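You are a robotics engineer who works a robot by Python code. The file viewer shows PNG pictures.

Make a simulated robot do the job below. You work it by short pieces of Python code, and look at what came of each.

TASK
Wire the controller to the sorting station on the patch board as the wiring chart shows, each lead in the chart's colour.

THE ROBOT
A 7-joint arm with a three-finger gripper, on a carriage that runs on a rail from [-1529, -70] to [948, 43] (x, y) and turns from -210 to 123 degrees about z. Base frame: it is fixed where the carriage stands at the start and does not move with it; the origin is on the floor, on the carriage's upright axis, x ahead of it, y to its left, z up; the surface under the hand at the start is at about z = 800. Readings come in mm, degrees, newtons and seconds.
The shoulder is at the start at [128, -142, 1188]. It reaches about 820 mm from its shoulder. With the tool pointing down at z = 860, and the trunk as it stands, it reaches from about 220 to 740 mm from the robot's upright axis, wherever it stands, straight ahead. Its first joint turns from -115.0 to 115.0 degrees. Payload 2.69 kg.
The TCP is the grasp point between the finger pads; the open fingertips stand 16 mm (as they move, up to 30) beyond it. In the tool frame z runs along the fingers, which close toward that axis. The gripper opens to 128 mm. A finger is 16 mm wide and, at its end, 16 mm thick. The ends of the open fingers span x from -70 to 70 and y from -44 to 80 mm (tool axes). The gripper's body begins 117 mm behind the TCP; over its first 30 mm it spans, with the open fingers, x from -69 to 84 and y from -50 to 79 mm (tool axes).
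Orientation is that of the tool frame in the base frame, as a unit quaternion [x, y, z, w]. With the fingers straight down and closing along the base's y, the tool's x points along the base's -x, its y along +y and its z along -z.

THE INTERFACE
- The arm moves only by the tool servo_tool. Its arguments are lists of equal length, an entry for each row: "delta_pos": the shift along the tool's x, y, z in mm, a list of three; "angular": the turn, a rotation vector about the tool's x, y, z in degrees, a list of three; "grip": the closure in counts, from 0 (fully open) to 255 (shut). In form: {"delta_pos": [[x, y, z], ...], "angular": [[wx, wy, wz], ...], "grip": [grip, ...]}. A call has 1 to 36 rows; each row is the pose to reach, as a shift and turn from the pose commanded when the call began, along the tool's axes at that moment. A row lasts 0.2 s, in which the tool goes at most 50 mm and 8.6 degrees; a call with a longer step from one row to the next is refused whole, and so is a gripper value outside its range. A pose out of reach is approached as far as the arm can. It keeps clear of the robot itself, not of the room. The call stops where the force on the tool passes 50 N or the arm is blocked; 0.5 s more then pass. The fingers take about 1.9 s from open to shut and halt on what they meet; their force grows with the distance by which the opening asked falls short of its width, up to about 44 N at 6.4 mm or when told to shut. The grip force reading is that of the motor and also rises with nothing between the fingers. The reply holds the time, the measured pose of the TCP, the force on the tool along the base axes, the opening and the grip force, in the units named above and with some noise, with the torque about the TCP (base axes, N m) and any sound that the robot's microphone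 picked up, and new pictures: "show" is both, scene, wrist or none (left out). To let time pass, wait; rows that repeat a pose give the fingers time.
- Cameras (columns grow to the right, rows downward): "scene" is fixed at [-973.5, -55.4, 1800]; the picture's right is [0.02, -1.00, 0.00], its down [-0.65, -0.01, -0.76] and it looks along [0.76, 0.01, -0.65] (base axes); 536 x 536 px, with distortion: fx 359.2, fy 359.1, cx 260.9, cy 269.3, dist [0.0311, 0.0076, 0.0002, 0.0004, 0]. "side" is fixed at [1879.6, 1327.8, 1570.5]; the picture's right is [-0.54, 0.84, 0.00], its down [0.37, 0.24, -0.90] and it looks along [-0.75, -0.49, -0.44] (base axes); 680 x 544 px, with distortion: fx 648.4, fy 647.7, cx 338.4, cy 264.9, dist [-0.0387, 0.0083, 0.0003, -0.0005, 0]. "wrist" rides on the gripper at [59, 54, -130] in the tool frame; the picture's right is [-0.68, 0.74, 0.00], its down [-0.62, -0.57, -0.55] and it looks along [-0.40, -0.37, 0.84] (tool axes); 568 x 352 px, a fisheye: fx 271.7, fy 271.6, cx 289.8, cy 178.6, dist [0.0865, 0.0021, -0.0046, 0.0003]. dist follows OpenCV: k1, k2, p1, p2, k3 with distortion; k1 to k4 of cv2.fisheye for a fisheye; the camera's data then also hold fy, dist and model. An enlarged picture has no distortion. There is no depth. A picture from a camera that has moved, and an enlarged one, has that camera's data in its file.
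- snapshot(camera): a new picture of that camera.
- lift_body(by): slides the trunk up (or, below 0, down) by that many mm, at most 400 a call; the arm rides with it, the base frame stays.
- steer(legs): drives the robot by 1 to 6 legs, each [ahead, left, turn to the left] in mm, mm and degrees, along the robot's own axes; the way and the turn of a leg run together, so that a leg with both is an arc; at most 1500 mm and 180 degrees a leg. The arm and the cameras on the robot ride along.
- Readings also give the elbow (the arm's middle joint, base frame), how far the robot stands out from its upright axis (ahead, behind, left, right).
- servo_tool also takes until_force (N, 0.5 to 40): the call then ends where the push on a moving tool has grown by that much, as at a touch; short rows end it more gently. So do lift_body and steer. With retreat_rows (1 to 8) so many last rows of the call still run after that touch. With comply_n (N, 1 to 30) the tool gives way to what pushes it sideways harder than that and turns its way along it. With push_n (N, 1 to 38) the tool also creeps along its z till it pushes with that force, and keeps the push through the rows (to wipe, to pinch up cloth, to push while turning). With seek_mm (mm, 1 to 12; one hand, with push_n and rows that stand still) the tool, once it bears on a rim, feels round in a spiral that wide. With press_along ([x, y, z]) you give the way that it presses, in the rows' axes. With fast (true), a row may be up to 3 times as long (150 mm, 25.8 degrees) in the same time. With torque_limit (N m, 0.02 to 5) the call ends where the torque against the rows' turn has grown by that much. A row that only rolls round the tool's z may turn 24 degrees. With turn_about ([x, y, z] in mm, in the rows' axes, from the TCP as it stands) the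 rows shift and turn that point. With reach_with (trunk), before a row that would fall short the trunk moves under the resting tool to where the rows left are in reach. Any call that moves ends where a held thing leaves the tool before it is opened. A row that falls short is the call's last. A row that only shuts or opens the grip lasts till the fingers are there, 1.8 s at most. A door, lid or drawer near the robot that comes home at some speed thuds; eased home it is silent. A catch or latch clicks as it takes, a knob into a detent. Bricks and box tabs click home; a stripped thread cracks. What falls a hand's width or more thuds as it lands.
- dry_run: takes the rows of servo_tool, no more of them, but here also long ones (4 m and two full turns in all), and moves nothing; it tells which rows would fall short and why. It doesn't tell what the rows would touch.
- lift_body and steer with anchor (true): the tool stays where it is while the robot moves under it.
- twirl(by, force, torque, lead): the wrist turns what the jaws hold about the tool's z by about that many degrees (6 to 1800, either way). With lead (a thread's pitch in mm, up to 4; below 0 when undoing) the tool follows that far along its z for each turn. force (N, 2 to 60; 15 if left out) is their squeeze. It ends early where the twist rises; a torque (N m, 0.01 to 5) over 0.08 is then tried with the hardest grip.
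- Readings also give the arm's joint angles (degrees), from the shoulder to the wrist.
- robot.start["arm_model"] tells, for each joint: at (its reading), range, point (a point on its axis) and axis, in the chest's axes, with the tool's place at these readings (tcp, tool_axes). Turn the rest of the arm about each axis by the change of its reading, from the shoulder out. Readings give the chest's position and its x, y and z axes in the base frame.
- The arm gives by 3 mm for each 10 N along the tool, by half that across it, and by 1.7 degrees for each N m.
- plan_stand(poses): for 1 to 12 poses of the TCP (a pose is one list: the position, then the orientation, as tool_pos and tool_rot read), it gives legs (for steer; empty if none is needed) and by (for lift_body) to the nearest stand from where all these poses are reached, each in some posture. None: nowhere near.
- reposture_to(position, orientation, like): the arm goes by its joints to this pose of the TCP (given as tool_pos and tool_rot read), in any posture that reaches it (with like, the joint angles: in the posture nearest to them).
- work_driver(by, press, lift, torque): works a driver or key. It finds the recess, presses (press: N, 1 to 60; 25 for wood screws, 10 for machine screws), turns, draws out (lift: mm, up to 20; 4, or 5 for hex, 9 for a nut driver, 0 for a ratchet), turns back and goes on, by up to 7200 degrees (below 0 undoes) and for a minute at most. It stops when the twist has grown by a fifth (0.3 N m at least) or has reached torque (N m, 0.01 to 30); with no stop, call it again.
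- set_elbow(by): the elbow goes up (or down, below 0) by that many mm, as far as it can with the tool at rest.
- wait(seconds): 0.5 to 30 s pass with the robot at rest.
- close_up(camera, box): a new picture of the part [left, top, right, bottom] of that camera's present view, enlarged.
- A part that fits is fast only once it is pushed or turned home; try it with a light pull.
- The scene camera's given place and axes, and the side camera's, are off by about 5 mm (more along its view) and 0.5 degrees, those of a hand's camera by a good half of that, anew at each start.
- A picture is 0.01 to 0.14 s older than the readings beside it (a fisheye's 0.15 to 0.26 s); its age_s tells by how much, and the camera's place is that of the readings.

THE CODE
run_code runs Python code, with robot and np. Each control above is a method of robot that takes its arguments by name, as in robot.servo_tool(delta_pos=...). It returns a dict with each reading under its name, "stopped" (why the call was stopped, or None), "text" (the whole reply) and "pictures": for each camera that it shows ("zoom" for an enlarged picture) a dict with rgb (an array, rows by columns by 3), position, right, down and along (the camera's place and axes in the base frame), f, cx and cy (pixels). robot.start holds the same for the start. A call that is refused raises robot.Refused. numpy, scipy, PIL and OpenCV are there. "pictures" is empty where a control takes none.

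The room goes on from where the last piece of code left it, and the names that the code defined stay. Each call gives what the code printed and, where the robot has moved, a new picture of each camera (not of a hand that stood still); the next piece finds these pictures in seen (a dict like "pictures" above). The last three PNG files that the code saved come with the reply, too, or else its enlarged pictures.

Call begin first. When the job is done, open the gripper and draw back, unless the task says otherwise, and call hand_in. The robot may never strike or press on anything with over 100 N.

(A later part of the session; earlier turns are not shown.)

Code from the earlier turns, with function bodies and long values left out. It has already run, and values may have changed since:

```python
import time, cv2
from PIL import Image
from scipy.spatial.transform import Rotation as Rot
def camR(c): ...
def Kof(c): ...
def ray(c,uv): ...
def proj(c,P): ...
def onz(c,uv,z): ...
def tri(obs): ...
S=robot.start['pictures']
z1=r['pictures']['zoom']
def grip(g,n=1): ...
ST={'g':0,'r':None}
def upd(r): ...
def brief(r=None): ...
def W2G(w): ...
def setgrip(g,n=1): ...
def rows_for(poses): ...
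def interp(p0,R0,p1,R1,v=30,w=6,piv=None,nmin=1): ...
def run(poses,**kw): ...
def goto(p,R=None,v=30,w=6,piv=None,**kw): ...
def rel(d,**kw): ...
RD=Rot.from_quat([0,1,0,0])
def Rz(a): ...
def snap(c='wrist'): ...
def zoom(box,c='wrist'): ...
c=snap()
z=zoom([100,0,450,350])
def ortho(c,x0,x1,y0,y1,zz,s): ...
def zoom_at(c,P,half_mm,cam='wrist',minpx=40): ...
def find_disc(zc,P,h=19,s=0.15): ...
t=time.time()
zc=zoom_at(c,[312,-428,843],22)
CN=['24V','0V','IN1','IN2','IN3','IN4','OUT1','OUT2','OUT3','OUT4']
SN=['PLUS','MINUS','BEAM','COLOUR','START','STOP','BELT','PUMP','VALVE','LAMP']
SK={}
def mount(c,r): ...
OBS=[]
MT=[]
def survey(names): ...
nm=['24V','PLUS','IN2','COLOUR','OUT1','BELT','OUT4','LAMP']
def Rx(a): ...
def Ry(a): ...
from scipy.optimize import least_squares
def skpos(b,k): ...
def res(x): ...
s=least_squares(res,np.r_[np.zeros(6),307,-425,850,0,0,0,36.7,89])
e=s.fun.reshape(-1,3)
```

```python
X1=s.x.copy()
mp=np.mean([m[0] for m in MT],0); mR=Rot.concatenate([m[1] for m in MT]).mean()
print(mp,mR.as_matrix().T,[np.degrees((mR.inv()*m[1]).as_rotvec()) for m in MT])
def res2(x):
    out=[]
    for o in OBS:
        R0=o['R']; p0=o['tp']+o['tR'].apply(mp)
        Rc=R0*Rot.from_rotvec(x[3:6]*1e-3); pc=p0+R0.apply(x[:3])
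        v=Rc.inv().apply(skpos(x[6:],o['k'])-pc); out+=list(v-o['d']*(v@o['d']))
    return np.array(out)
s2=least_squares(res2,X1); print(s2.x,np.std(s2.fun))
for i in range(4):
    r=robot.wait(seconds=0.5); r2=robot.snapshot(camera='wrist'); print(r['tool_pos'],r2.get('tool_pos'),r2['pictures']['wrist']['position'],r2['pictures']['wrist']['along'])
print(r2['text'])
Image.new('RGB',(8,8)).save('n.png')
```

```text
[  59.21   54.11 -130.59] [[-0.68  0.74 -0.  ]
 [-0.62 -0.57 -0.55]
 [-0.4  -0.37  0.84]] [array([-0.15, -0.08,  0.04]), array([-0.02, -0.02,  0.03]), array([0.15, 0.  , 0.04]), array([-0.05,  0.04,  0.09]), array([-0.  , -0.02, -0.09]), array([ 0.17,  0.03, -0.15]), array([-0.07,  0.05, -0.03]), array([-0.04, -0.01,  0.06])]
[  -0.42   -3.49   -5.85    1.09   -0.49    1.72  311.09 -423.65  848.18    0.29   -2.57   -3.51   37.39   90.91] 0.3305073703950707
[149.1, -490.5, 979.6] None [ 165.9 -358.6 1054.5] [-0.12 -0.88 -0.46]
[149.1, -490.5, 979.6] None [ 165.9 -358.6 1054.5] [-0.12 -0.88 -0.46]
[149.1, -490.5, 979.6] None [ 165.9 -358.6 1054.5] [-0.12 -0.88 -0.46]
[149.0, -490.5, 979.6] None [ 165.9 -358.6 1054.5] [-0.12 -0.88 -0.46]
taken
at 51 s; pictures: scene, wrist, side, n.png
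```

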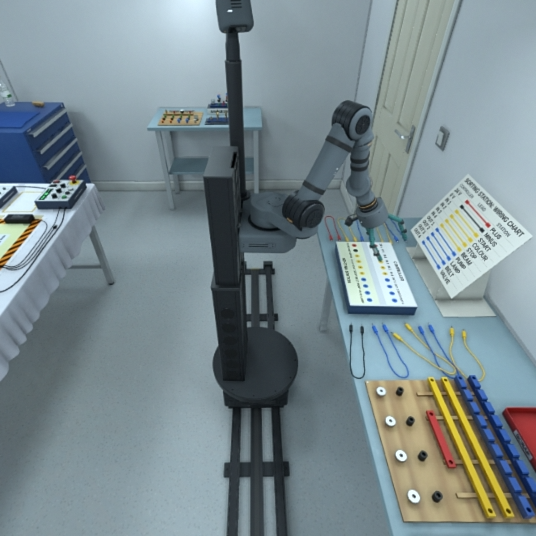

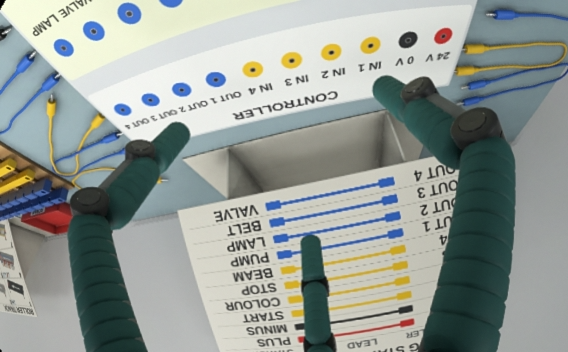

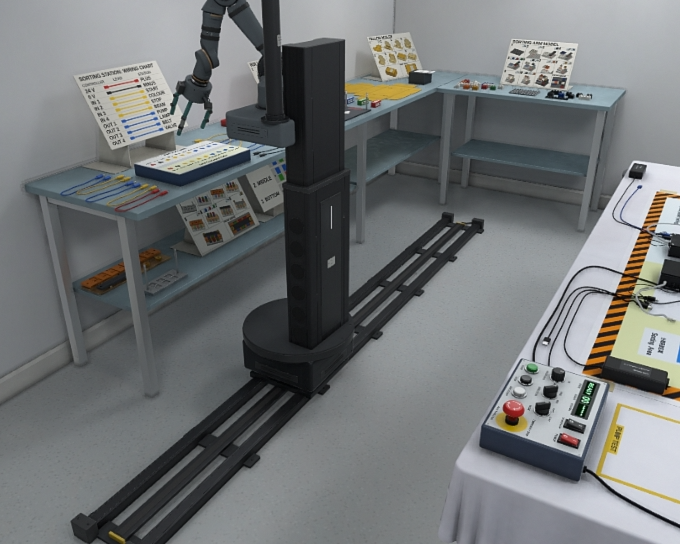

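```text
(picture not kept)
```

```python
T120=Rz(120)
def Gpick(psi,al):
    u=np.array([np.cos(np.radians(psi)),np.sin(np.radians(psi)),0]);ez=np.array([0,0,1.]);a=np.radians(al)
    zt=u*np.cos(a)-ez*np.sin(a); y=u*np.sin(a)+ez*np.cos(a)
    return Rot.from_matrix(np.c_[np.cross(y,zt),y,zt])
AM=robot.start['arm_model']
def fk(q,chest=None,axes=None):
    r=ST['r']; chest=np.array(r['chest position'] if chest is None else chest,float); A=np.array(r['chest axes'] if axes is None else axes,float).T
    R=np.eye(3);t=np.zeros(3);pts=[];axs=[]
    for i in range(7):
        p=np.array(AM['point'][i]);a=np.array(AM['axis'][i]);a=a/np.linalg.norm(a)
        pts.append(R@p+t);axs.append(R@a)
        Ri=Rot.from_rotvec(a*np.radians(q[i]-AM['at'][i])).as_matrix()
        t=R@(p-Ri@p)+t; R=R@Ri
    tcp=R@np.array(AM['tcp'])+t; Rt=R@np.array(AM['tool_axes']).T
    return A@tcp+chest,Rot.from_matrix(A@Rt),np.array(pts)@A.T+chest,np.array(axs)@A.T
f=fk(ST['r']['joint angles']);print(f[0],ST['p'],np.degrees((f[1].inv()*ST['R']).magnitude()))
def dry(poses):
    d,a=rows_for(poses); r=robot.dry_run(delta_pos=d,angular=a,grip=[ST['g']]*len(d)); return r['text']
goto([150,-470,990],Rz(-60)*RD)
goto([400,-470,970],Rz(-60)*RD);brief(); survey(['24V','PLUS','IN2','COLOUR'])
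c=snap(); vA=zoom([120,0,470,350]); Image.fromarray(vA['rgb']).save('a.png')
print(np.degrees(((Gpick(180,90)*T120)*RD.inv()).as_rotvec()),np.degrees(((Gpick(0,90)*T120)*RD.inv()).as_rotvec()))
```

```text
[ 150.12 -491.05  979.49] [ 149.  -490.6  979.7] 0.11445971456324901
SHORT 10.3 11.9 ['out of reach, approached as far as the arm can: row 4 (row 4: joint 5 at its end (1 is at the shoulder); short by 4.0 mm and 6.0 degrees)']
SHORT 234.5 11.3 ['out of reach, approached as far as the arm can: row 1 (row 1: joint 5 at its end (1 is at the shoulder); short by 12.0 mm and 1.0 degrees)']
pos [166.1, -476.1, 986.3] F [0.0, 0.2, 1.0] w 128.0 gf 0.0 q [21.0, -43.3, 16.5, 140.3, 163.7, -15.7, -164.3] stop None
2 seen [ 165.8 -476.   986.2] [21.2, -43.3, 16.5, 140.3, 163.9, -15.7, -164.6]
[ -0.   0. -30.] [ -0.  -0. 150.]
at 54 s; pictures: scene, wrist, side, a.png
```

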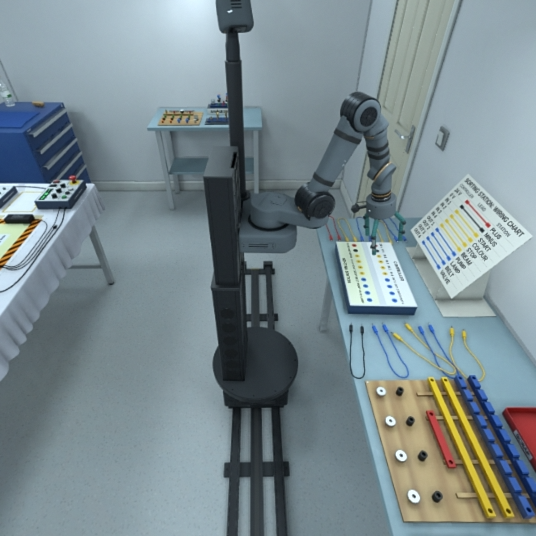

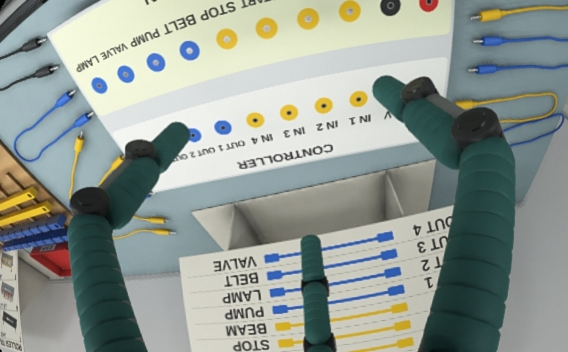

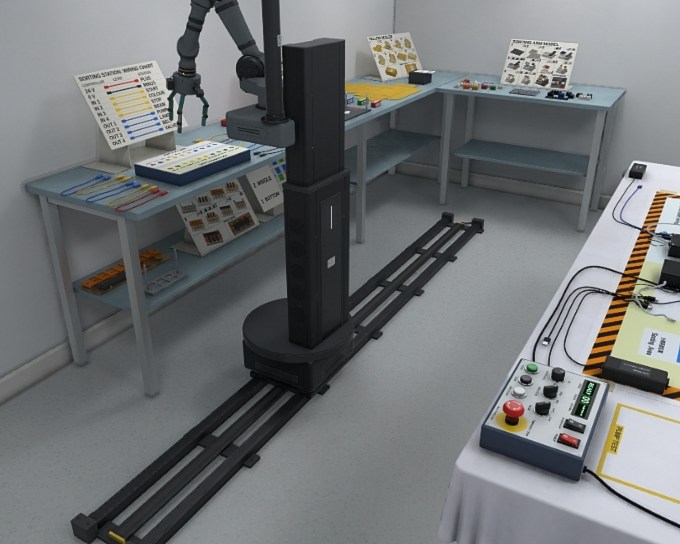

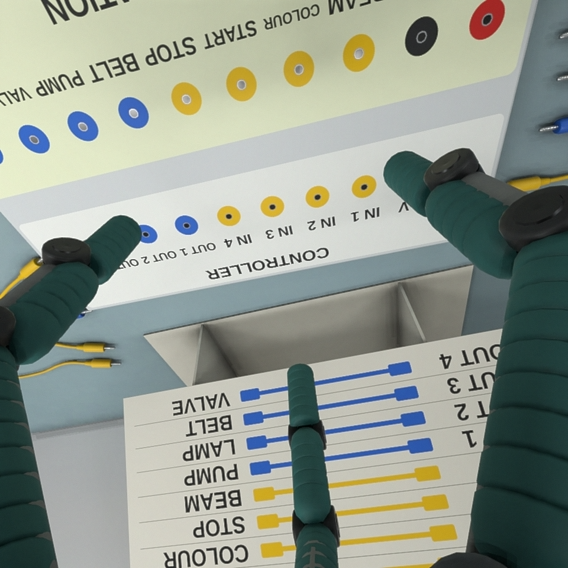

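```python
LIM=np.array(AM['range'])
def ik(p,R,q0,chest=None,it=80,qn=None):
    q=np.array(q0,float)
    for _ in range(it):
        tp,tR,pts,ax=fk(q,chest)
        e=np.r_[(p-tp)/200,(R*tR.inv()).as_rotvec()]
        J=np.r_[np.cross(ax,tp-pts).T/200,ax.T]
        Ji=J.T@np.linalg.inv(J@J.T+1e-3*np.eye(6)); dq=Ji@e
        if qn is not None and _<it-15: dq+=0.2*(np.eye(7)-Ji@J)@np.radians(qn-q)
        dq*=min(1,0.3/max(1e-9,np.abs(dq).max()))
        q=np.clip(q+np.degrees(dq),LIM[:,0],LIM[:,1])
        if np.linalg.norm(e)<1e-4 and (qn is None or _>it-15): break
    return q,np.linalg.norm(e)*200
QN=np.array([10,-20,30,100,0,60,0.])
class Short(Exception): pass
def goto(p,R=None,v=30,w=6,piv=None,check=True,**kw):
    R=ST['R'] if R is None else R; p=np.array(p,float)
    return path([(p,R)],v,w,piv,check,**kw)
def path(wps,v=30,w=6,piv=None,check=True,**kw):
    p0,R0=ST['p'],ST['R'];ps=[]
    for p,R in wps:
        ps+=interp(p0,R0,np.array(p,float),R,v,w,piv); p0,R0=np.array(p,float),R
    big=max(np.linalg.norm(p-ST['p']) for p,R in ps)>30 or max((ST['R'].inv()*R).magnitude() for p,R in ps)>0.1
    if check and big:
        k=int(np.ceil(len(ps)/36)); t=dry(ps[::-1][::k][::-1]); ST['dry']=t
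        if 'short by' in t or 'out of reach' in t: raise Short(t)
    r=run(ps,**kw)
    e=np.linalg.norm(ST['p']-p0); ea=np.degrees((ST['R'].inv()*R0).magnitude())
    if 'out of reach' in r['text']: raise Short(r['text'])
    if r['stopped'] and 'until_force' not in kw and 'push_n' not in kw: raise Short(r['text'])
    return r
upd(robot.lift_body(by=80)); brief()
q,e=ik(np.array([200,-460,1070.]),Rz(-60)*RD,[20,-40,20,120,0,40,-20]);print(q,e)
r=upd(robot.reposture_to(position=[200,-460,1070],orientation=(Rz(-60)*RD).as_quat().tolist(),like=q.tolist())); brief()
print(dry(interp(ST['p'],ST['R'],np.array([400,-470,1000.]),Rz(-60)*RD)))
```

```text
pos [164.6, -476.8, 1062.4] F [0.6, 0.1, 0.8] w 128.0 gf 0.0 q [20.2, -41.8, 16.1, 140.6, 164.7, -15.9, -165.8] stop None
[ 18.2  -42.51  19.67 129.12  -9.28  36.17 -15.11] 0.0004298249216989542
pos [199.5, -459.5, 1070.7] F [0.1, 0.0, 0.5] w 128.0 gf 0.0 q [16.8, -40.0, 19.6, 129.8, -8.7, 35.4, -16.2] stop None
every row is in reach
at 60 s; pictures: scene, wrist, side
```

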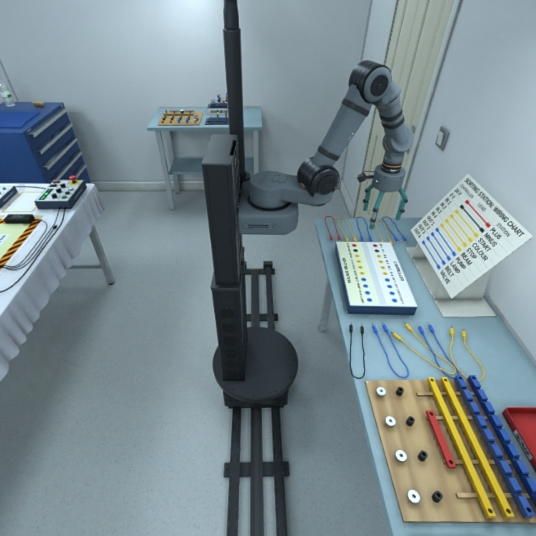

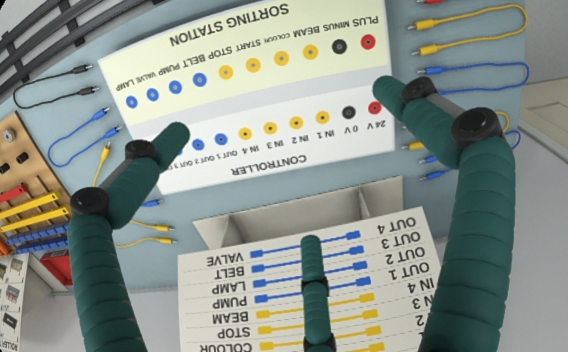

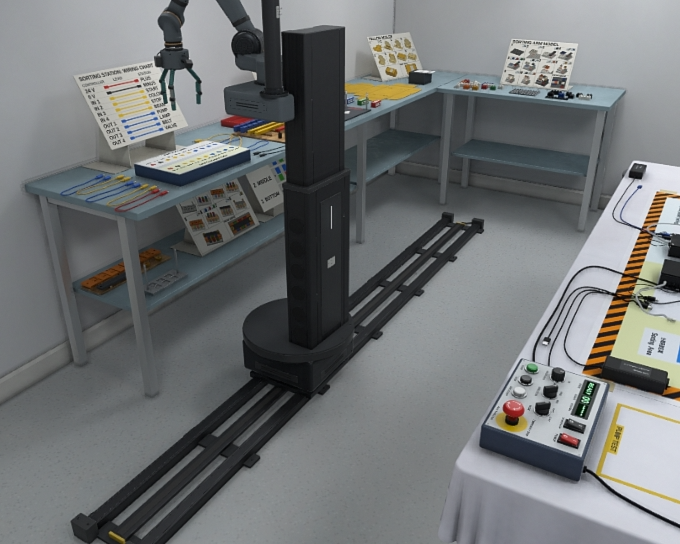

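```python
OBS=[o for o in OBS if o['view']<8]; MT=MT[:8]
r=upd(robot.lift_body(by=-150,anchor=True)); brief(); print(r['chest position'])
Rv=Gpick(180,80)*T120
goto([420,-450,960],Rv);brief(); survey(['24V','PLUS','IN2','COLOUR','OUT1','BELT'])
cA=snap(); vA=zoom([120,0,470,350]); Image.fromarray(vA['rgb']).save('a.png')
goto([-80,-450,980],Rv);brief(); survey(['IN2','COLOUR','OUT1','BELT','OUT4','LAMP'])
cB=snap(); vB=zoom([60,0,410,350]); Image.fromarray(vB['rgb']).save('b.png')
```

```text
pos [199.7, -461.5, 1070.3] F [-0.1, -0.3, 0.0] w 128.0 gf 0.0 q [15.9, -38.9, 2.8, 110.5, -22.1, 78.7, -29.5] stop None
[135.1, 6.6, 1126.6]
pos [417.9, -446.4, 958.9] F [-0.1, 0.7, -0.6] w 128.0 gf 0.0 q [-10.3, -42.1, 32.3, 95.7, -27.1, 71.0, -23.1] stop None
5 seen [ 418.1 -446.5  958.9] [-10.1, -42.2, 32.1, 95.9, -26.8, 70.8, -23.3]
pos [-80.7, -452.8, 980.5] F [0.5, 0.8, -0.3] w 128.0 gf 0.0 q [42.9, -31.2, 13.6, 121.4, -27.6, 51.1, -75.0] stop None
3 seen [ -80.3 -452.7  980.4] [42.8, -31.3, 13.5, 121.7, -27.9, 50.8, -74.5]
at 70 s; pictures: scene, wrist, side, a.png, b.png
```

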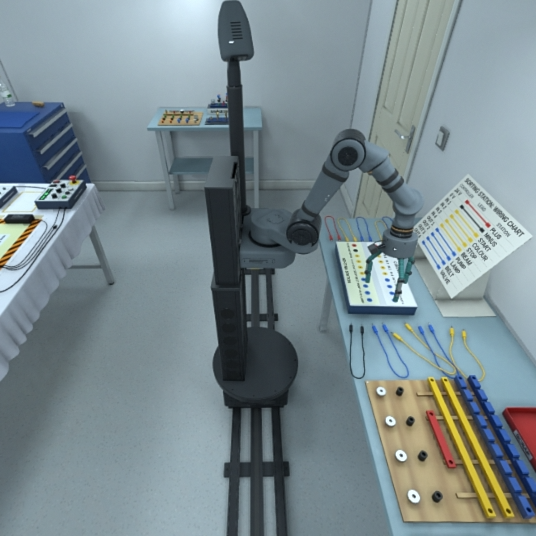

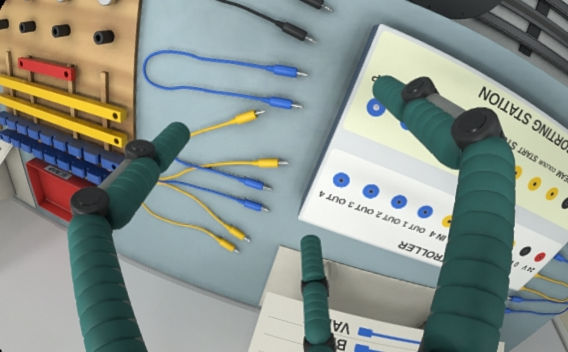

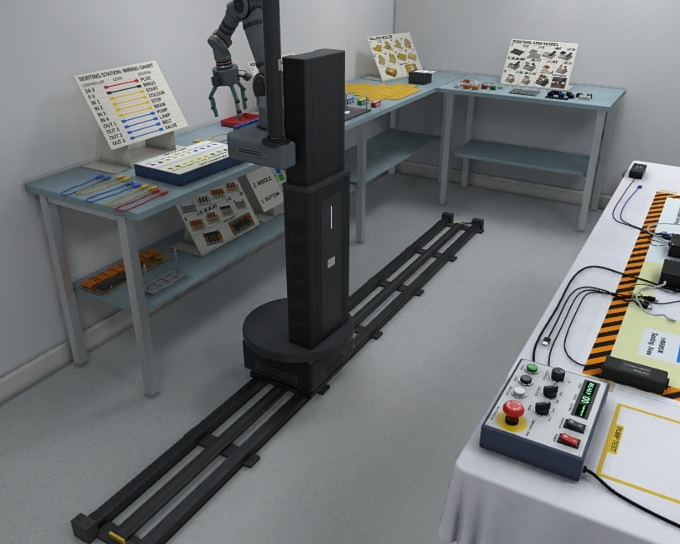

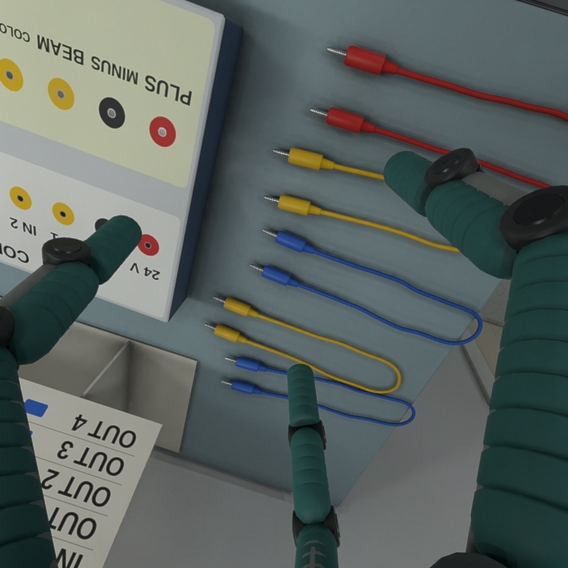

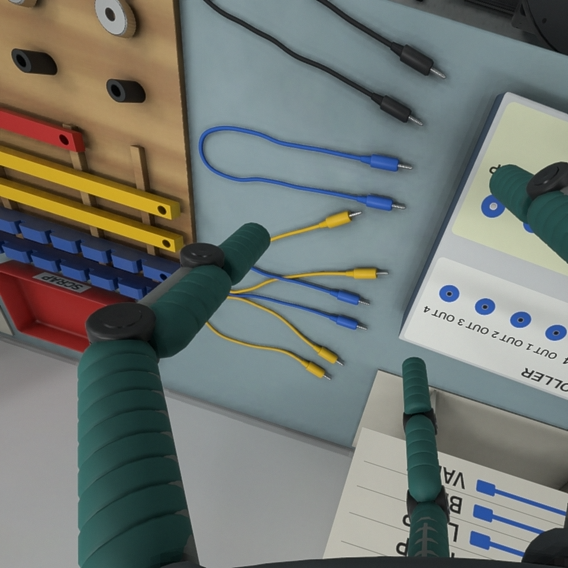

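```python
s=least_squares(res,X1); print(s.x,np.std(s.fun))
s2=least_squares(res2,X1); print(s2.x,np.std(s2.fun))
XC=(s.x+s2.x)/2
def setcal(XC):
    global CP,CR,DR
    DR=Rot.from_rotvec(XC[3:6]*1e-3); CP=mp+mR.apply(XC[:3]); CR=mR*DR
setcal(XC); print(CP)
for k in CN+SN: SK[k]=skpos(XC[6:],k)
def fix(c,tp=None):
    # corrected wrist camera; position tied to the tool reading
    c=dict(c); R0=Rot.from_matrix(camR(c).T); tR=R0*mR.inv(); tp=ST['p'] if tp is None else tp
    M=(R0*DR).as_matrix(); c['right'],c['down'],c['along']=M.T; c['position']=tp+tR.apply(CP); c['tp']=np.array(tp);c['tR']=tR
    return c
vAf=fix(vA,np.array([418.1,-446.5,958.9])); vBf=fix(vB)
cAf=fix(cA,np.array([418.1,-446.5,958.9])); cBf=fix(cB)
def grid(im,xs,ys,step=50):
    im=im.copy()
    for x in np.arange(np.ceil(xs[0]/step)*step,xs[-1],step):
        i=int(round((x-xs[0])/(xs[1]-xs[0]))); cv2.line(im,(i,0),(i,8),(255,0,255),1); cv2.putText(im,str(int(x)),(i-12,20),0,0.38,(255,0,255),1)
        for y in np.arange(np.ceil(ys[-1]/step)*step,ys[0],step):
            j=int(round((y-ys[0])/(ys[1]-ys[0]))); cv2.drawMarker(im,(i,j),(255,0,255),cv2.MARKER_CROSS,5)
    for y in np.arange(np.ceil(ys[-1]/step)*step,ys[0],step):
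        j=int(round((y-ys[0])/(ys[1]-ys[0]))); cv2.putText(im,str(int(y)),(0,j+4),0,0.38,(255,0,255),1)
    return im
a=grid(*ortho(vAf,330,650,-720,-290,807,0.7)); b=grid(*ortho(vBf,-350,-30,-720,-290,807,0.7))
Image.fromarray(np.hstack([b,a])).save('a.png')
def circ(cen,rad,n=40):
    t=np.linspace(0,2*np.pi,n); return np.c_[cen[0]+rad*np.cos(t),cen[1]+rad*np.sin(t),np.full(n,cen[2])]
def draw(im,c,P,col=(255,0,255)):
    u=proj(c,P).reshape(-1,2); cv2.polylines(im,[np.round(u*8).astype(np.int32)],False,col,1,cv2.LINE_AA,3)
def draw_f(im,c,w,zs):
    for az in (90,-30,210):
        rr=w/2+8
        for zt in zs: draw(im,c,c['tp']+c['tR'].apply(circ([rr*np.cos(np.radians(az)),rr*np.sin(np.radians(az)),zt],8)))
r=setgrip(W2G(28),2); robot.wait(seconds=0.5); zf=fix(zoom([235,110,345,220])); im=zf['rgb'].copy(); draw_f(im,zf,r['grip_width'],[29,10]); Image.fromarray(im).save('b.png'); print(r['grip_width'])
```

```text
[  -1.31   -1.98   -4.61    4.27    3.63   -1.49  308.68 -423.79  850.44   -0.03   -3.92    0.75   37.01   90.02] 0.39248725113991206
[  -0.64   -3.93   -4.81   -0.03    0.42    1.81  309.99 -424.01  848.94   -1.32   -2.35   -3.15   37.13   90.26] 0.3636312891992234
[  63.59   56.81 -132.92]
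27.6
at 72 s; pictures: scene, wrist, side, a.png, b.png
```

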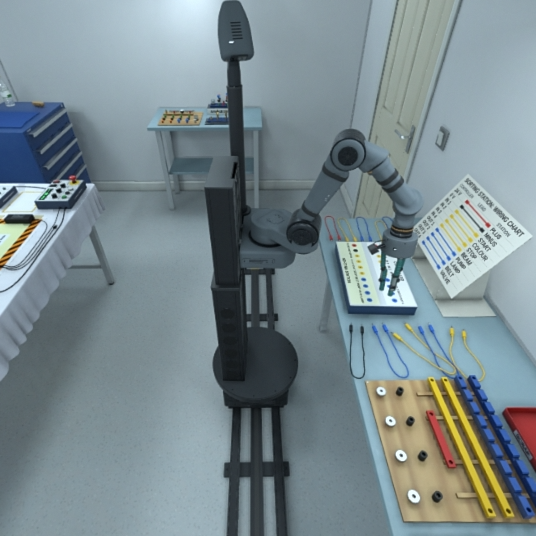

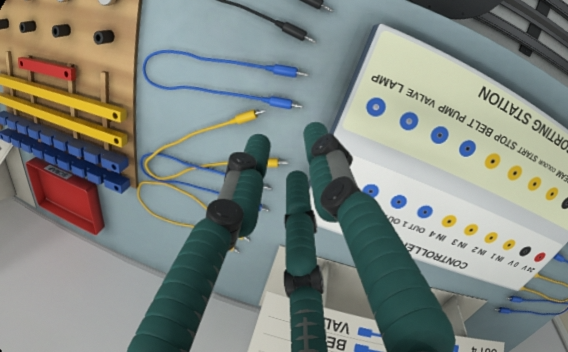

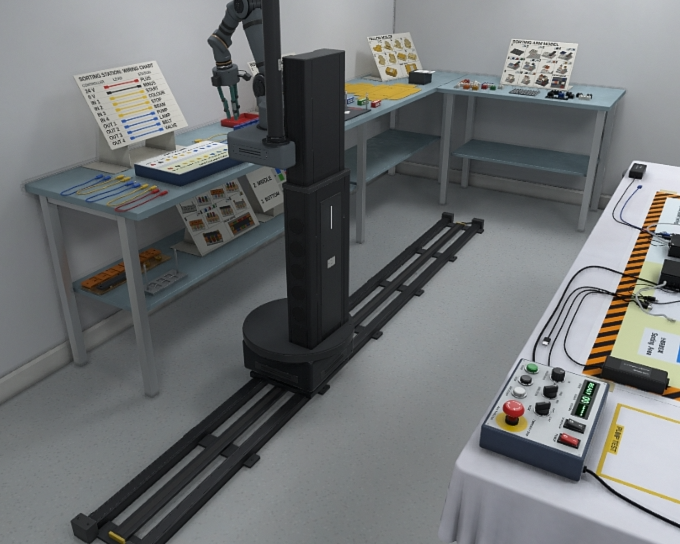

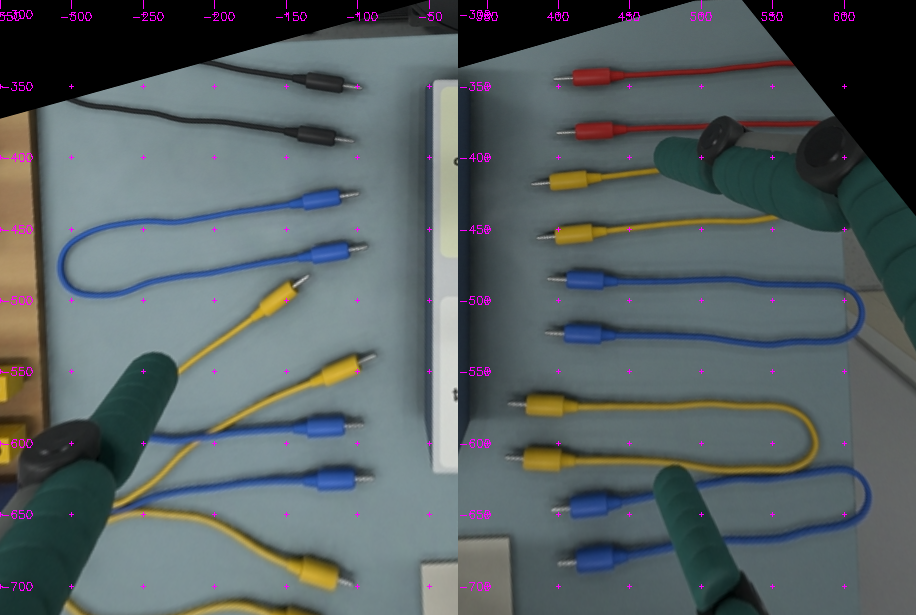

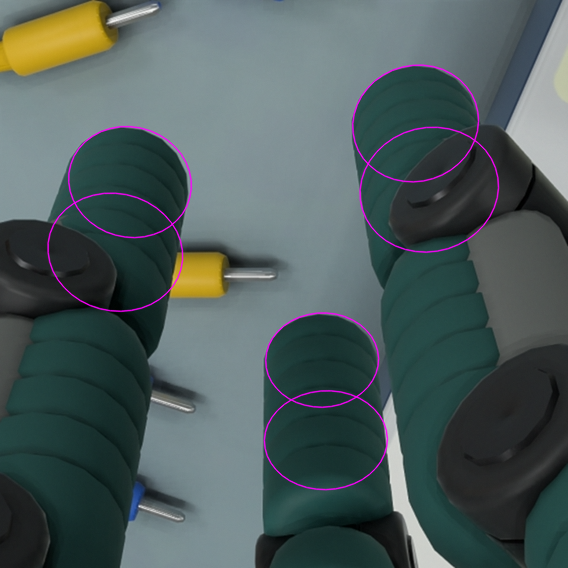

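```python
TG=T120.inv()
def pin_pt(w=15.5,z=29): return TG.apply([0,-(w/2+8)/2,z])
PP=pin_pt()
def pose_at(P,G,pp=None):
    R=G*T120; return np.array(P,float)-R.apply(PP if pp is None else pp),R
def curP(): return ST['p']+ST['R'].apply(PP)
def curG(): return ST['R']*TG
wp=[pose_at([-110,-455,940],Gpick(h,85)) for h in (120,60,10)]+[pose_at([-124,-466,860],Gpick(8,40))]
path(wp,piv=PP); brief(); upd(robot.wait(seconds=0.5))
c=fix(snap()); zf=fix(zoom_at(c,[-118,-466,806],40)); 
im=zf['rgb'].copy(); Image.fromarray(im).save('a.png')
o,xs,ys=ortho(zf,-160,-80,-490,-440,806,0.1); Image.fromarray(grid(o,xs,ys,10)).save('b.png')
```

```text
pos [-140.7, -469.0, 884.7] F [-1.2, 0.3, -0.5] w 27.6 gf 0.1 q [49.9, -3.2, 77.2, 44.3, -18.6, 127.3, 14.6] stop None
at 82 s; pictures: scene, wrist, side, a.png, b.png
```

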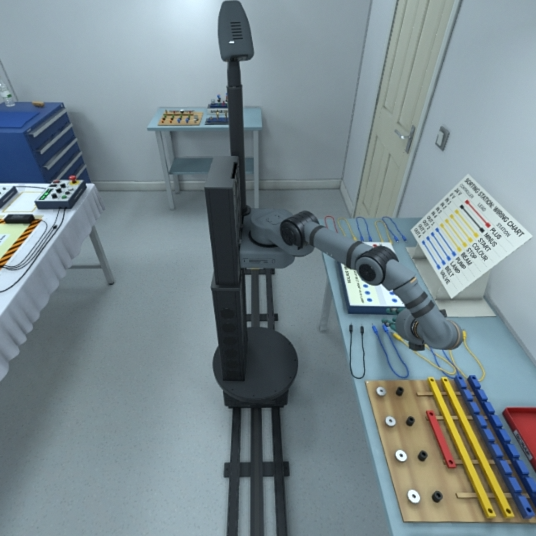

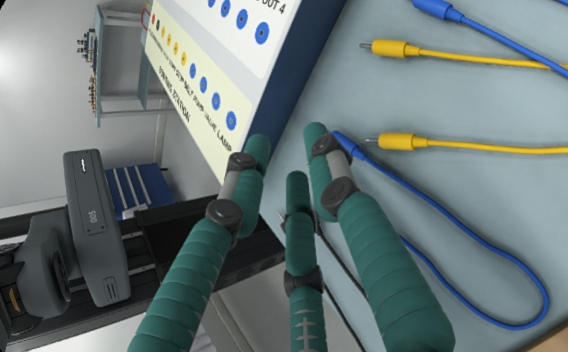

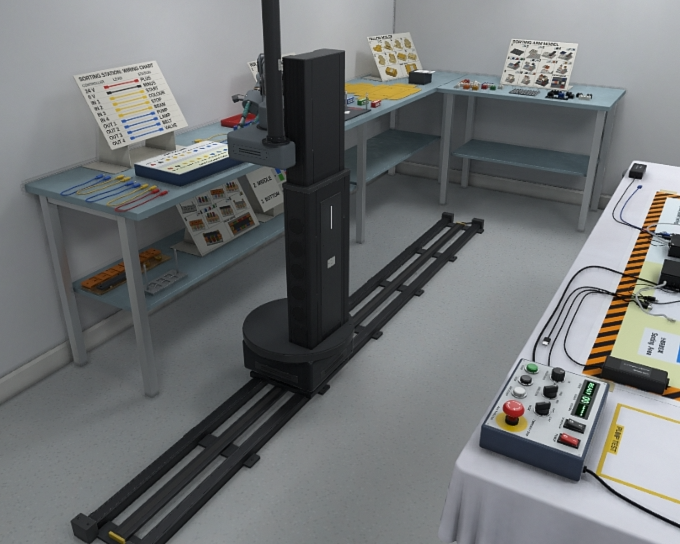

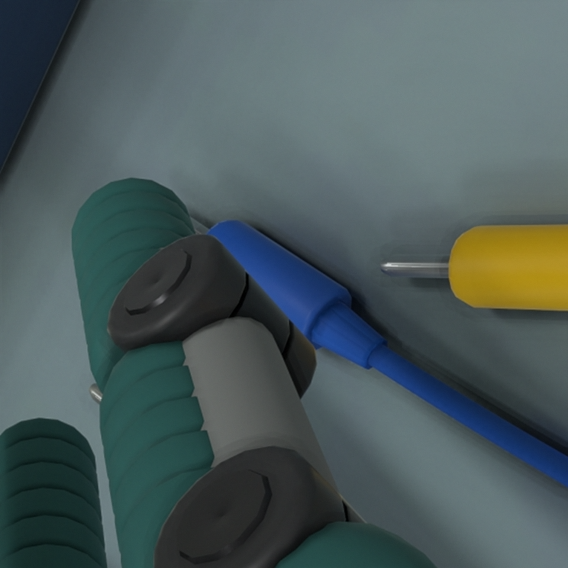

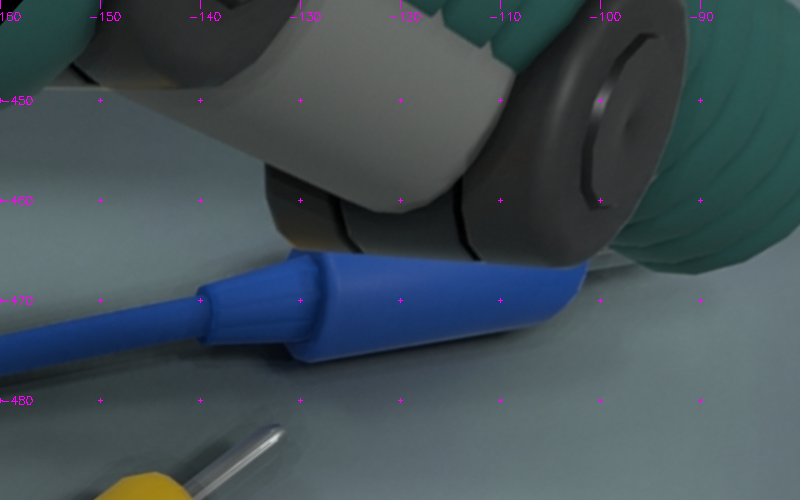

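```python
def view_pose(P,G,cam=(0,-60,200)):
    R=G*T120; return np.array(P,float)-R.apply(CP+CR.apply(np.array(cam,float))),R
def settle(): return upd(robot.wait(seconds=0.5))
def shift_base(x):
    dx=x-ST['r']['robot x, y, heading'][0]
    r=upd(robot.steer(legs=[[-0.0456*dx,dx,0]],anchor=True)); print('base',r['robot x, y, heading'],r['stopped']); return r
rel([0,0,30]); shift_base(-20); brief()
p,R=view_pose([-118,-450,806],Gpick(8,80),(0,-70,210)); print(p); goto(p,R); settle()
c=fix(snap()); zf2=fix(zoom_at(c,[-118,-450,806],42)); 
Image.fromarray(zf2['rgb']).save('a.png')
o,xs,ys=ortho(zf2,-160,-80,-490,-410,806,0.1); Image.fromarray(grid(o,xs,ys,10)).save('b.png'); print(zf2['position'])
```

```text
base [-21.7, -4.3, -90.1] None
pos [-142.3, -470.5, 916.7] F [-0.3, 0.2, 0.3] w 27.6 gf 0.1 q [37.7, -0.8, 51.2, 98.4, 8.6, 87.9, 25.9] stop None
[-145.02 -425.89  884.35]
[-132.34 -507.04 1019.8 ]
at 88 s; pictures: scene, wrist, side, a.png, b.png
```

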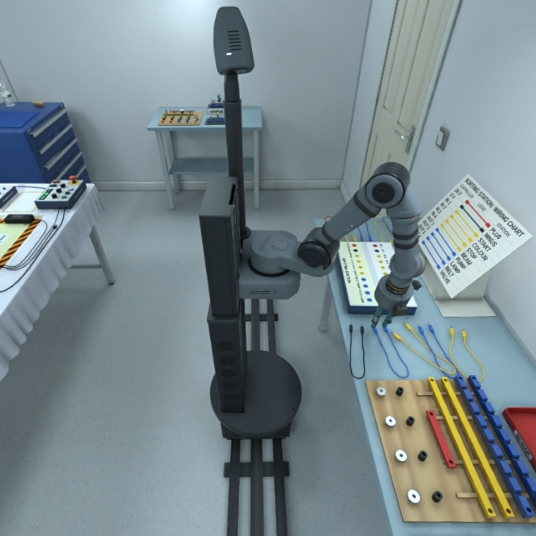

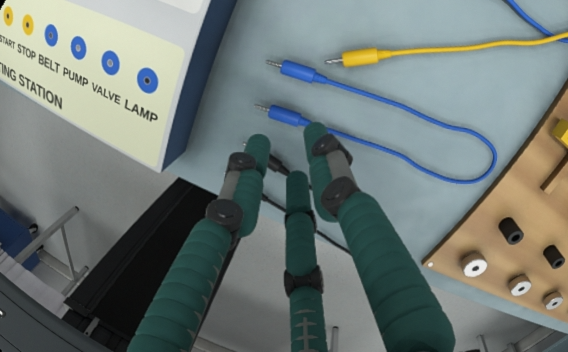

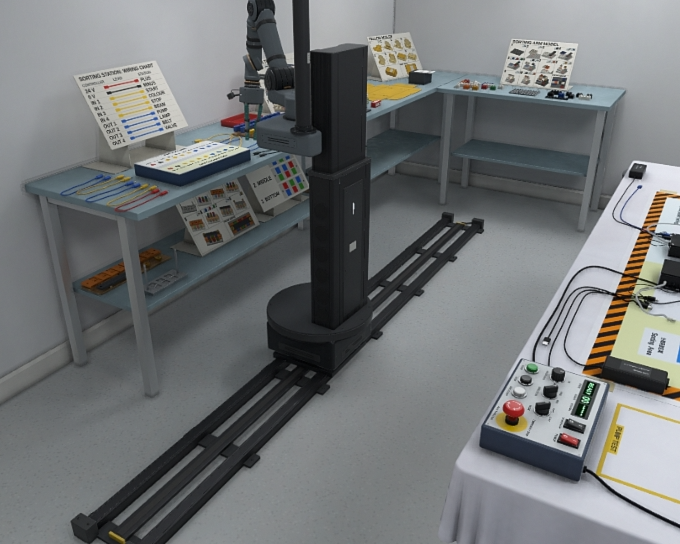

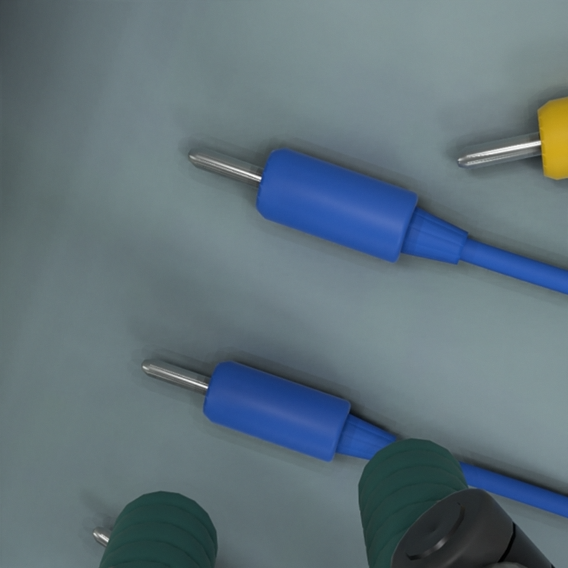

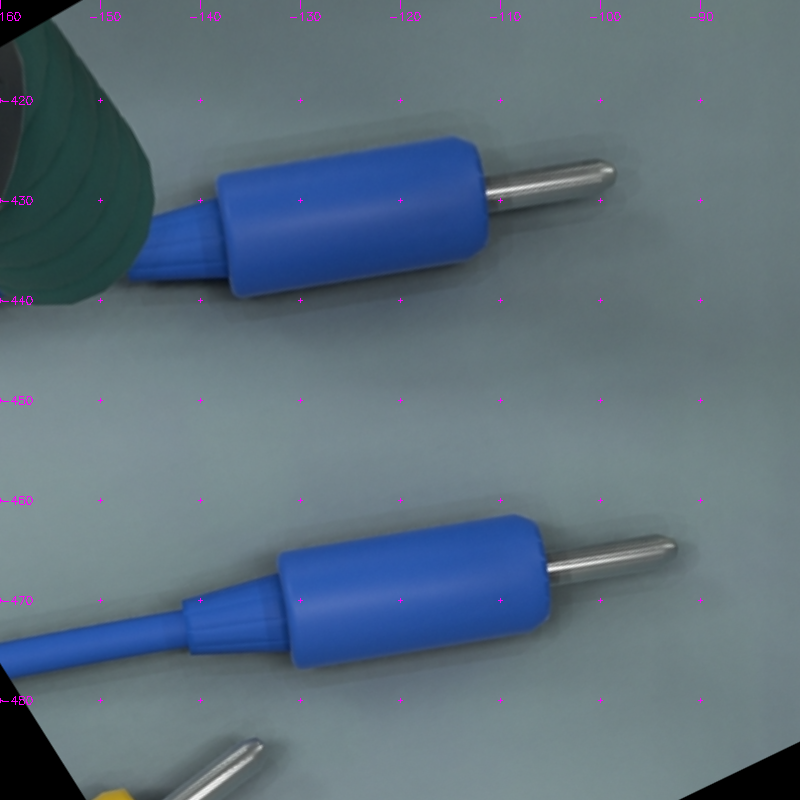

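```python
setgrip(W2G(26),2)
AL=32; P1=np.array([-130.3,-432.7,806]); G1=Gpick(9,AL); pp=pin_pt(26)
path([pose_at(P1+[0,0,50],G1,pp)],piv=PP); settle()
goto(*pose_at(P1+[0,0,20],G1,pp),v=10); settle(); brief(); print(ST['p']+ST['R'].apply(pp))
c=fix(snap()); zf=fix(zoom_at(c,P1,40)); Image.fromarray(zf['rgb']).save('a.png')
PROF=[(13.3,0.6),(12,1.5),(0,1.5),(0,4.3),(-2,5.8),(-26,5.8),(-26,3.9),(-36,2.7)]
def ring(F,u,s,r,n=24):
    a=np.cross(u,[0.3,0.5,0.81]);a/=np.linalg.norm(a);b=np.cross(u,a);t=np.linspace(0,2*np.pi,n,endpoint=False)
    return F+u*s+r*(np.outer(np.cos(t),a)+np.outer(np.sin(t),b))
def pproj(c,P):
    q=(P-c['position'])@camR(c).T; return q[...,:2]/q[...,2:]*c['f']+[c['cx'],c['cy']]
def hulls(c,F,u):
    return [cv2.convexHull(pproj(c,np.vstack([ring(F,u,*PROF[i]) for i in ii])).astype(np.float32))[:,0] for ii in ((0,1,2),(3,4,5),(6,7))]
def draw_plug(im,c,F,u,col=(255,0,255)):
    for h in hulls(c,F,u): cv2.polylines(im,[np.round(h*8).astype(np.int32)],True,col,1,cv2.LINE_AA,3)
def uh(psi,el=0): 
    a,e=np.radians([psi,el]); return np.array([np.cos(a)*np.cos(e),np.sin(a)*np.cos(e),np.sin(e)])
im=zf['rgb'].copy(); draw_plug(im,zf,np.array([-111.5,-429.7,806]),uh(9));draw_plug(im,zf,np.array([-105.3,-466.9,806]),uh(9.3)); Image.fromarray(im).save('a.png')
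```

```text
pos [-152.4, -437.3, 850.2] F [-0.08, -0.07, -0.22] w 26.0 gf 0.1 q [40.4, 1.1, 67.2, 92.1, 7.6, 89.1, 17.2] stop None
[-133.59 -434.17  825.96]
at 94 s; pictures: scene, wrist, side, a.png
```

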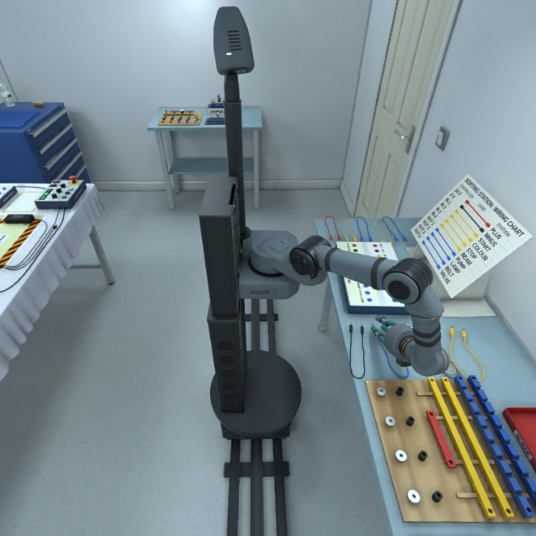

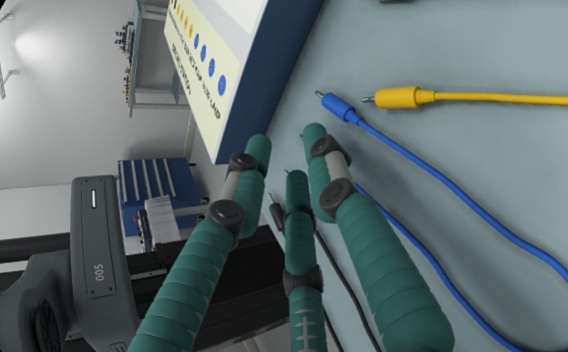

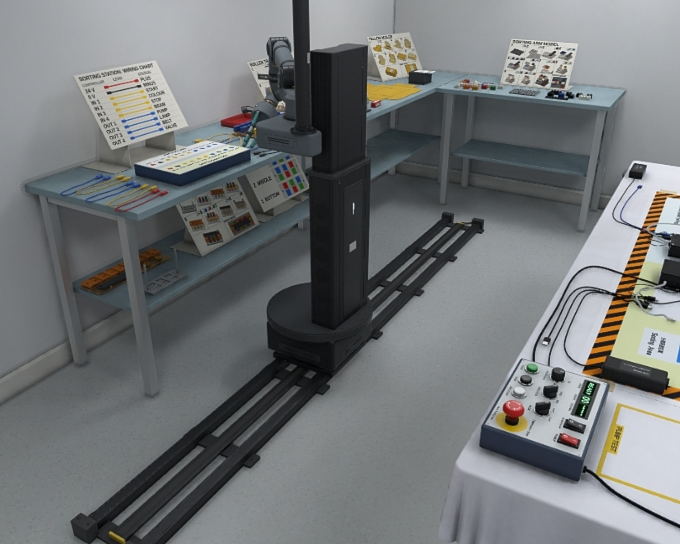

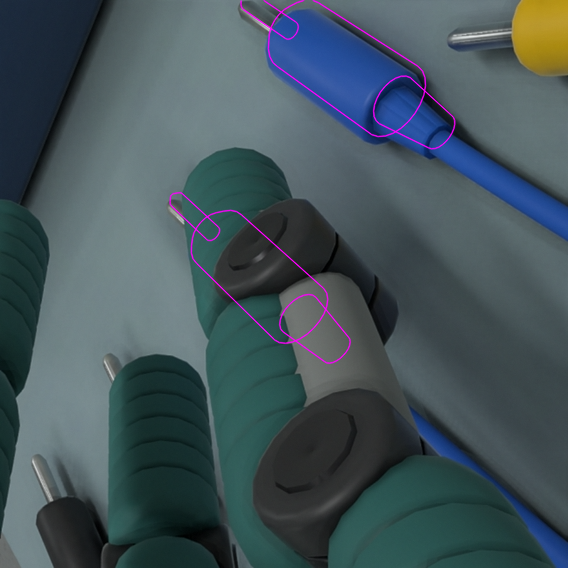

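```python
def fine(p,R,tol=0.6,n=4,vb=False):
    for i in range(n):
        e=np.linalg.norm(ST['p']-p); ea=np.degrees((ST['R'].inv()*R).magnitude())
        if vb: print('fine',ST['p']-p,round(ea,2))
        if e<tol and ea<0.5: break
        goto(p,R,v=10); settle()
P1=np.array([-130.3,-432.0,806])
fine(*pose_at(P1+[0,0,18],G1,pp),vb=True)
r=rel([0,0,-24],v=1.5,until_force=3); print(r['text']); settle(); brief(); print(ST['p']+ST['R'].apply(pp))
c=fix(snap()); zf=fix(zoom([235,100,345,210])); im=zf['rgb'].copy(); draw_plug(im,zf,np.array([-111.5,-429.0,806]),uh(9)); Image.fromarray(im).save('a.png')
```

```text
fine [-3.31 -2.32  1.93] 0.37
fine [ 0.79  1.18 -0.77] 0.24
fine [-0.01 -0.52  0.93] 0.24
fine [ 0.09 -0.52  1.03] 0.59
STOPPED stopped in row 13: the force on the tool changed by as much as was asked; the commanded pose now lies on the row's line, as far along as the tool got
clock: 100.6
tool_pos: [-147.0, -435.0, 831.7]
tool_rot: [0.861, -0.162, 0.455, -0.161]
wrist_force: [0.3, -0.4, 0.1]
ft_torque: [0.0, -0.03, -0.04]
grip_width: 26.0
grip_force: 0.0
joint angles: [39.8, 1.8, 69.8, 92.3, 9.7, 85.6, 17.2]
elbow: [-313.2, -394.3, 1193.7]
joints allow a turn about the tool's z of: [150.0, -190.0]
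trunk travel left (down, up): [-743.0, 247.0]
robot x, y, heading: [-21.8, -4.4, -90.1]
stands out: [551.0, 219.0, 1187.0, 1721.0]
chest position: [-23.1, -1.2, 1125.5]
chest axes: [[0.0005, -1.0, 0.0001], [1.0, 0.0005, 0.0], [0.0, 0.0001, 1.0]]
stopped in row 13: the force on the tool changed by as much as was asked; the commanded pose now lies on the row's line, as far along as the tool got
pos [-147.0, -435.0, 831.7] F [0.01, 0.02, 0.46] w 26.0 gf 0.0 q [39.8, 1.8, 69.7, 92.3, 9.7, 85.6, 17.2] stop None
[-128.33 -432.07  807.33]
at 101 s; pictures: scene, wrist, side, a.png
```

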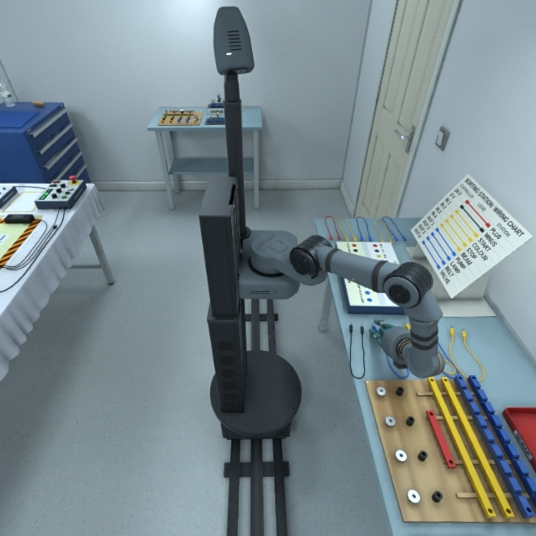

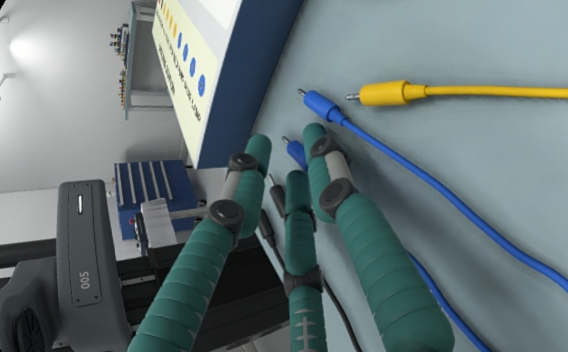

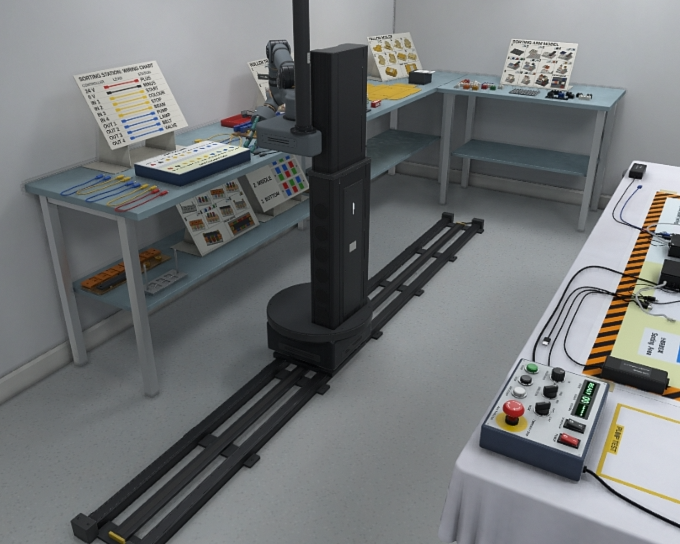

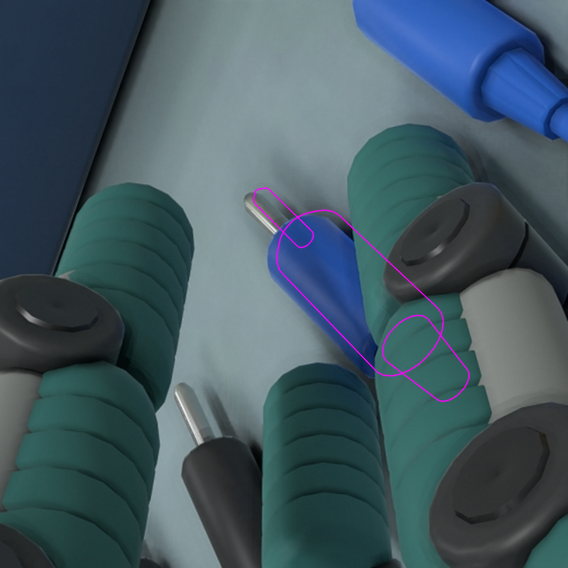

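```python
def look(box=(235,100,345,210)):
    return fix(zoom(box))
rel([0,0,-1.0],v=1); settle(); brief()
ims=[]
for w in (20,16,12.5):
    setgrip(W2G(w),2); settle(); brief()
ims.append(look()['rgb'])
rel([0,0,15],v=4); settle(); brief(); ims.append(look()['rgb'])
Image.fromarray(np.hstack(ims)).save('a.png')
```

```text
pos [-147.1, -435.0, 831.6] F [0.29, 0.13, 2.91] w 26.0 gf 0.0 q [39.8, 1.8, 69.9, 92.1, 9.7, 85.7, 17.1] stop None
pos [-146.5, -434.6, 830.3] F [0.1, -0.13, -0.01] w 20.7 gf 0.0 q [39.8, 1.8, 70.1, 92.0, 9.7, 85.6, 17.1] stop None
pos [-146.5, -434.6, 830.3] F [0.08, 0.08, 0.2] w 16.8 gf 0.1 q [39.8, 1.8, 70.1, 92.0, 9.7, 85.6, 17.1] stop None
pos [-146.5, -434.6, 830.2] F [-0.02, -0.07, -0.09] w 15.5 gf 7.1 q [39.8, 1.8, 70.1, 92.0, 9.7, 85.6, 17.1] stop None
pos [-148.6, -436.6, 844.8] F [-0.1, 0.1, -0.25] w 15.5 gf 7.2 q [39.9, 1.8, 67.4, 93.6, 9.0, 86.7, 17.2] stop None
at 108 s; pictures: scene, wrist, side, a.png
```

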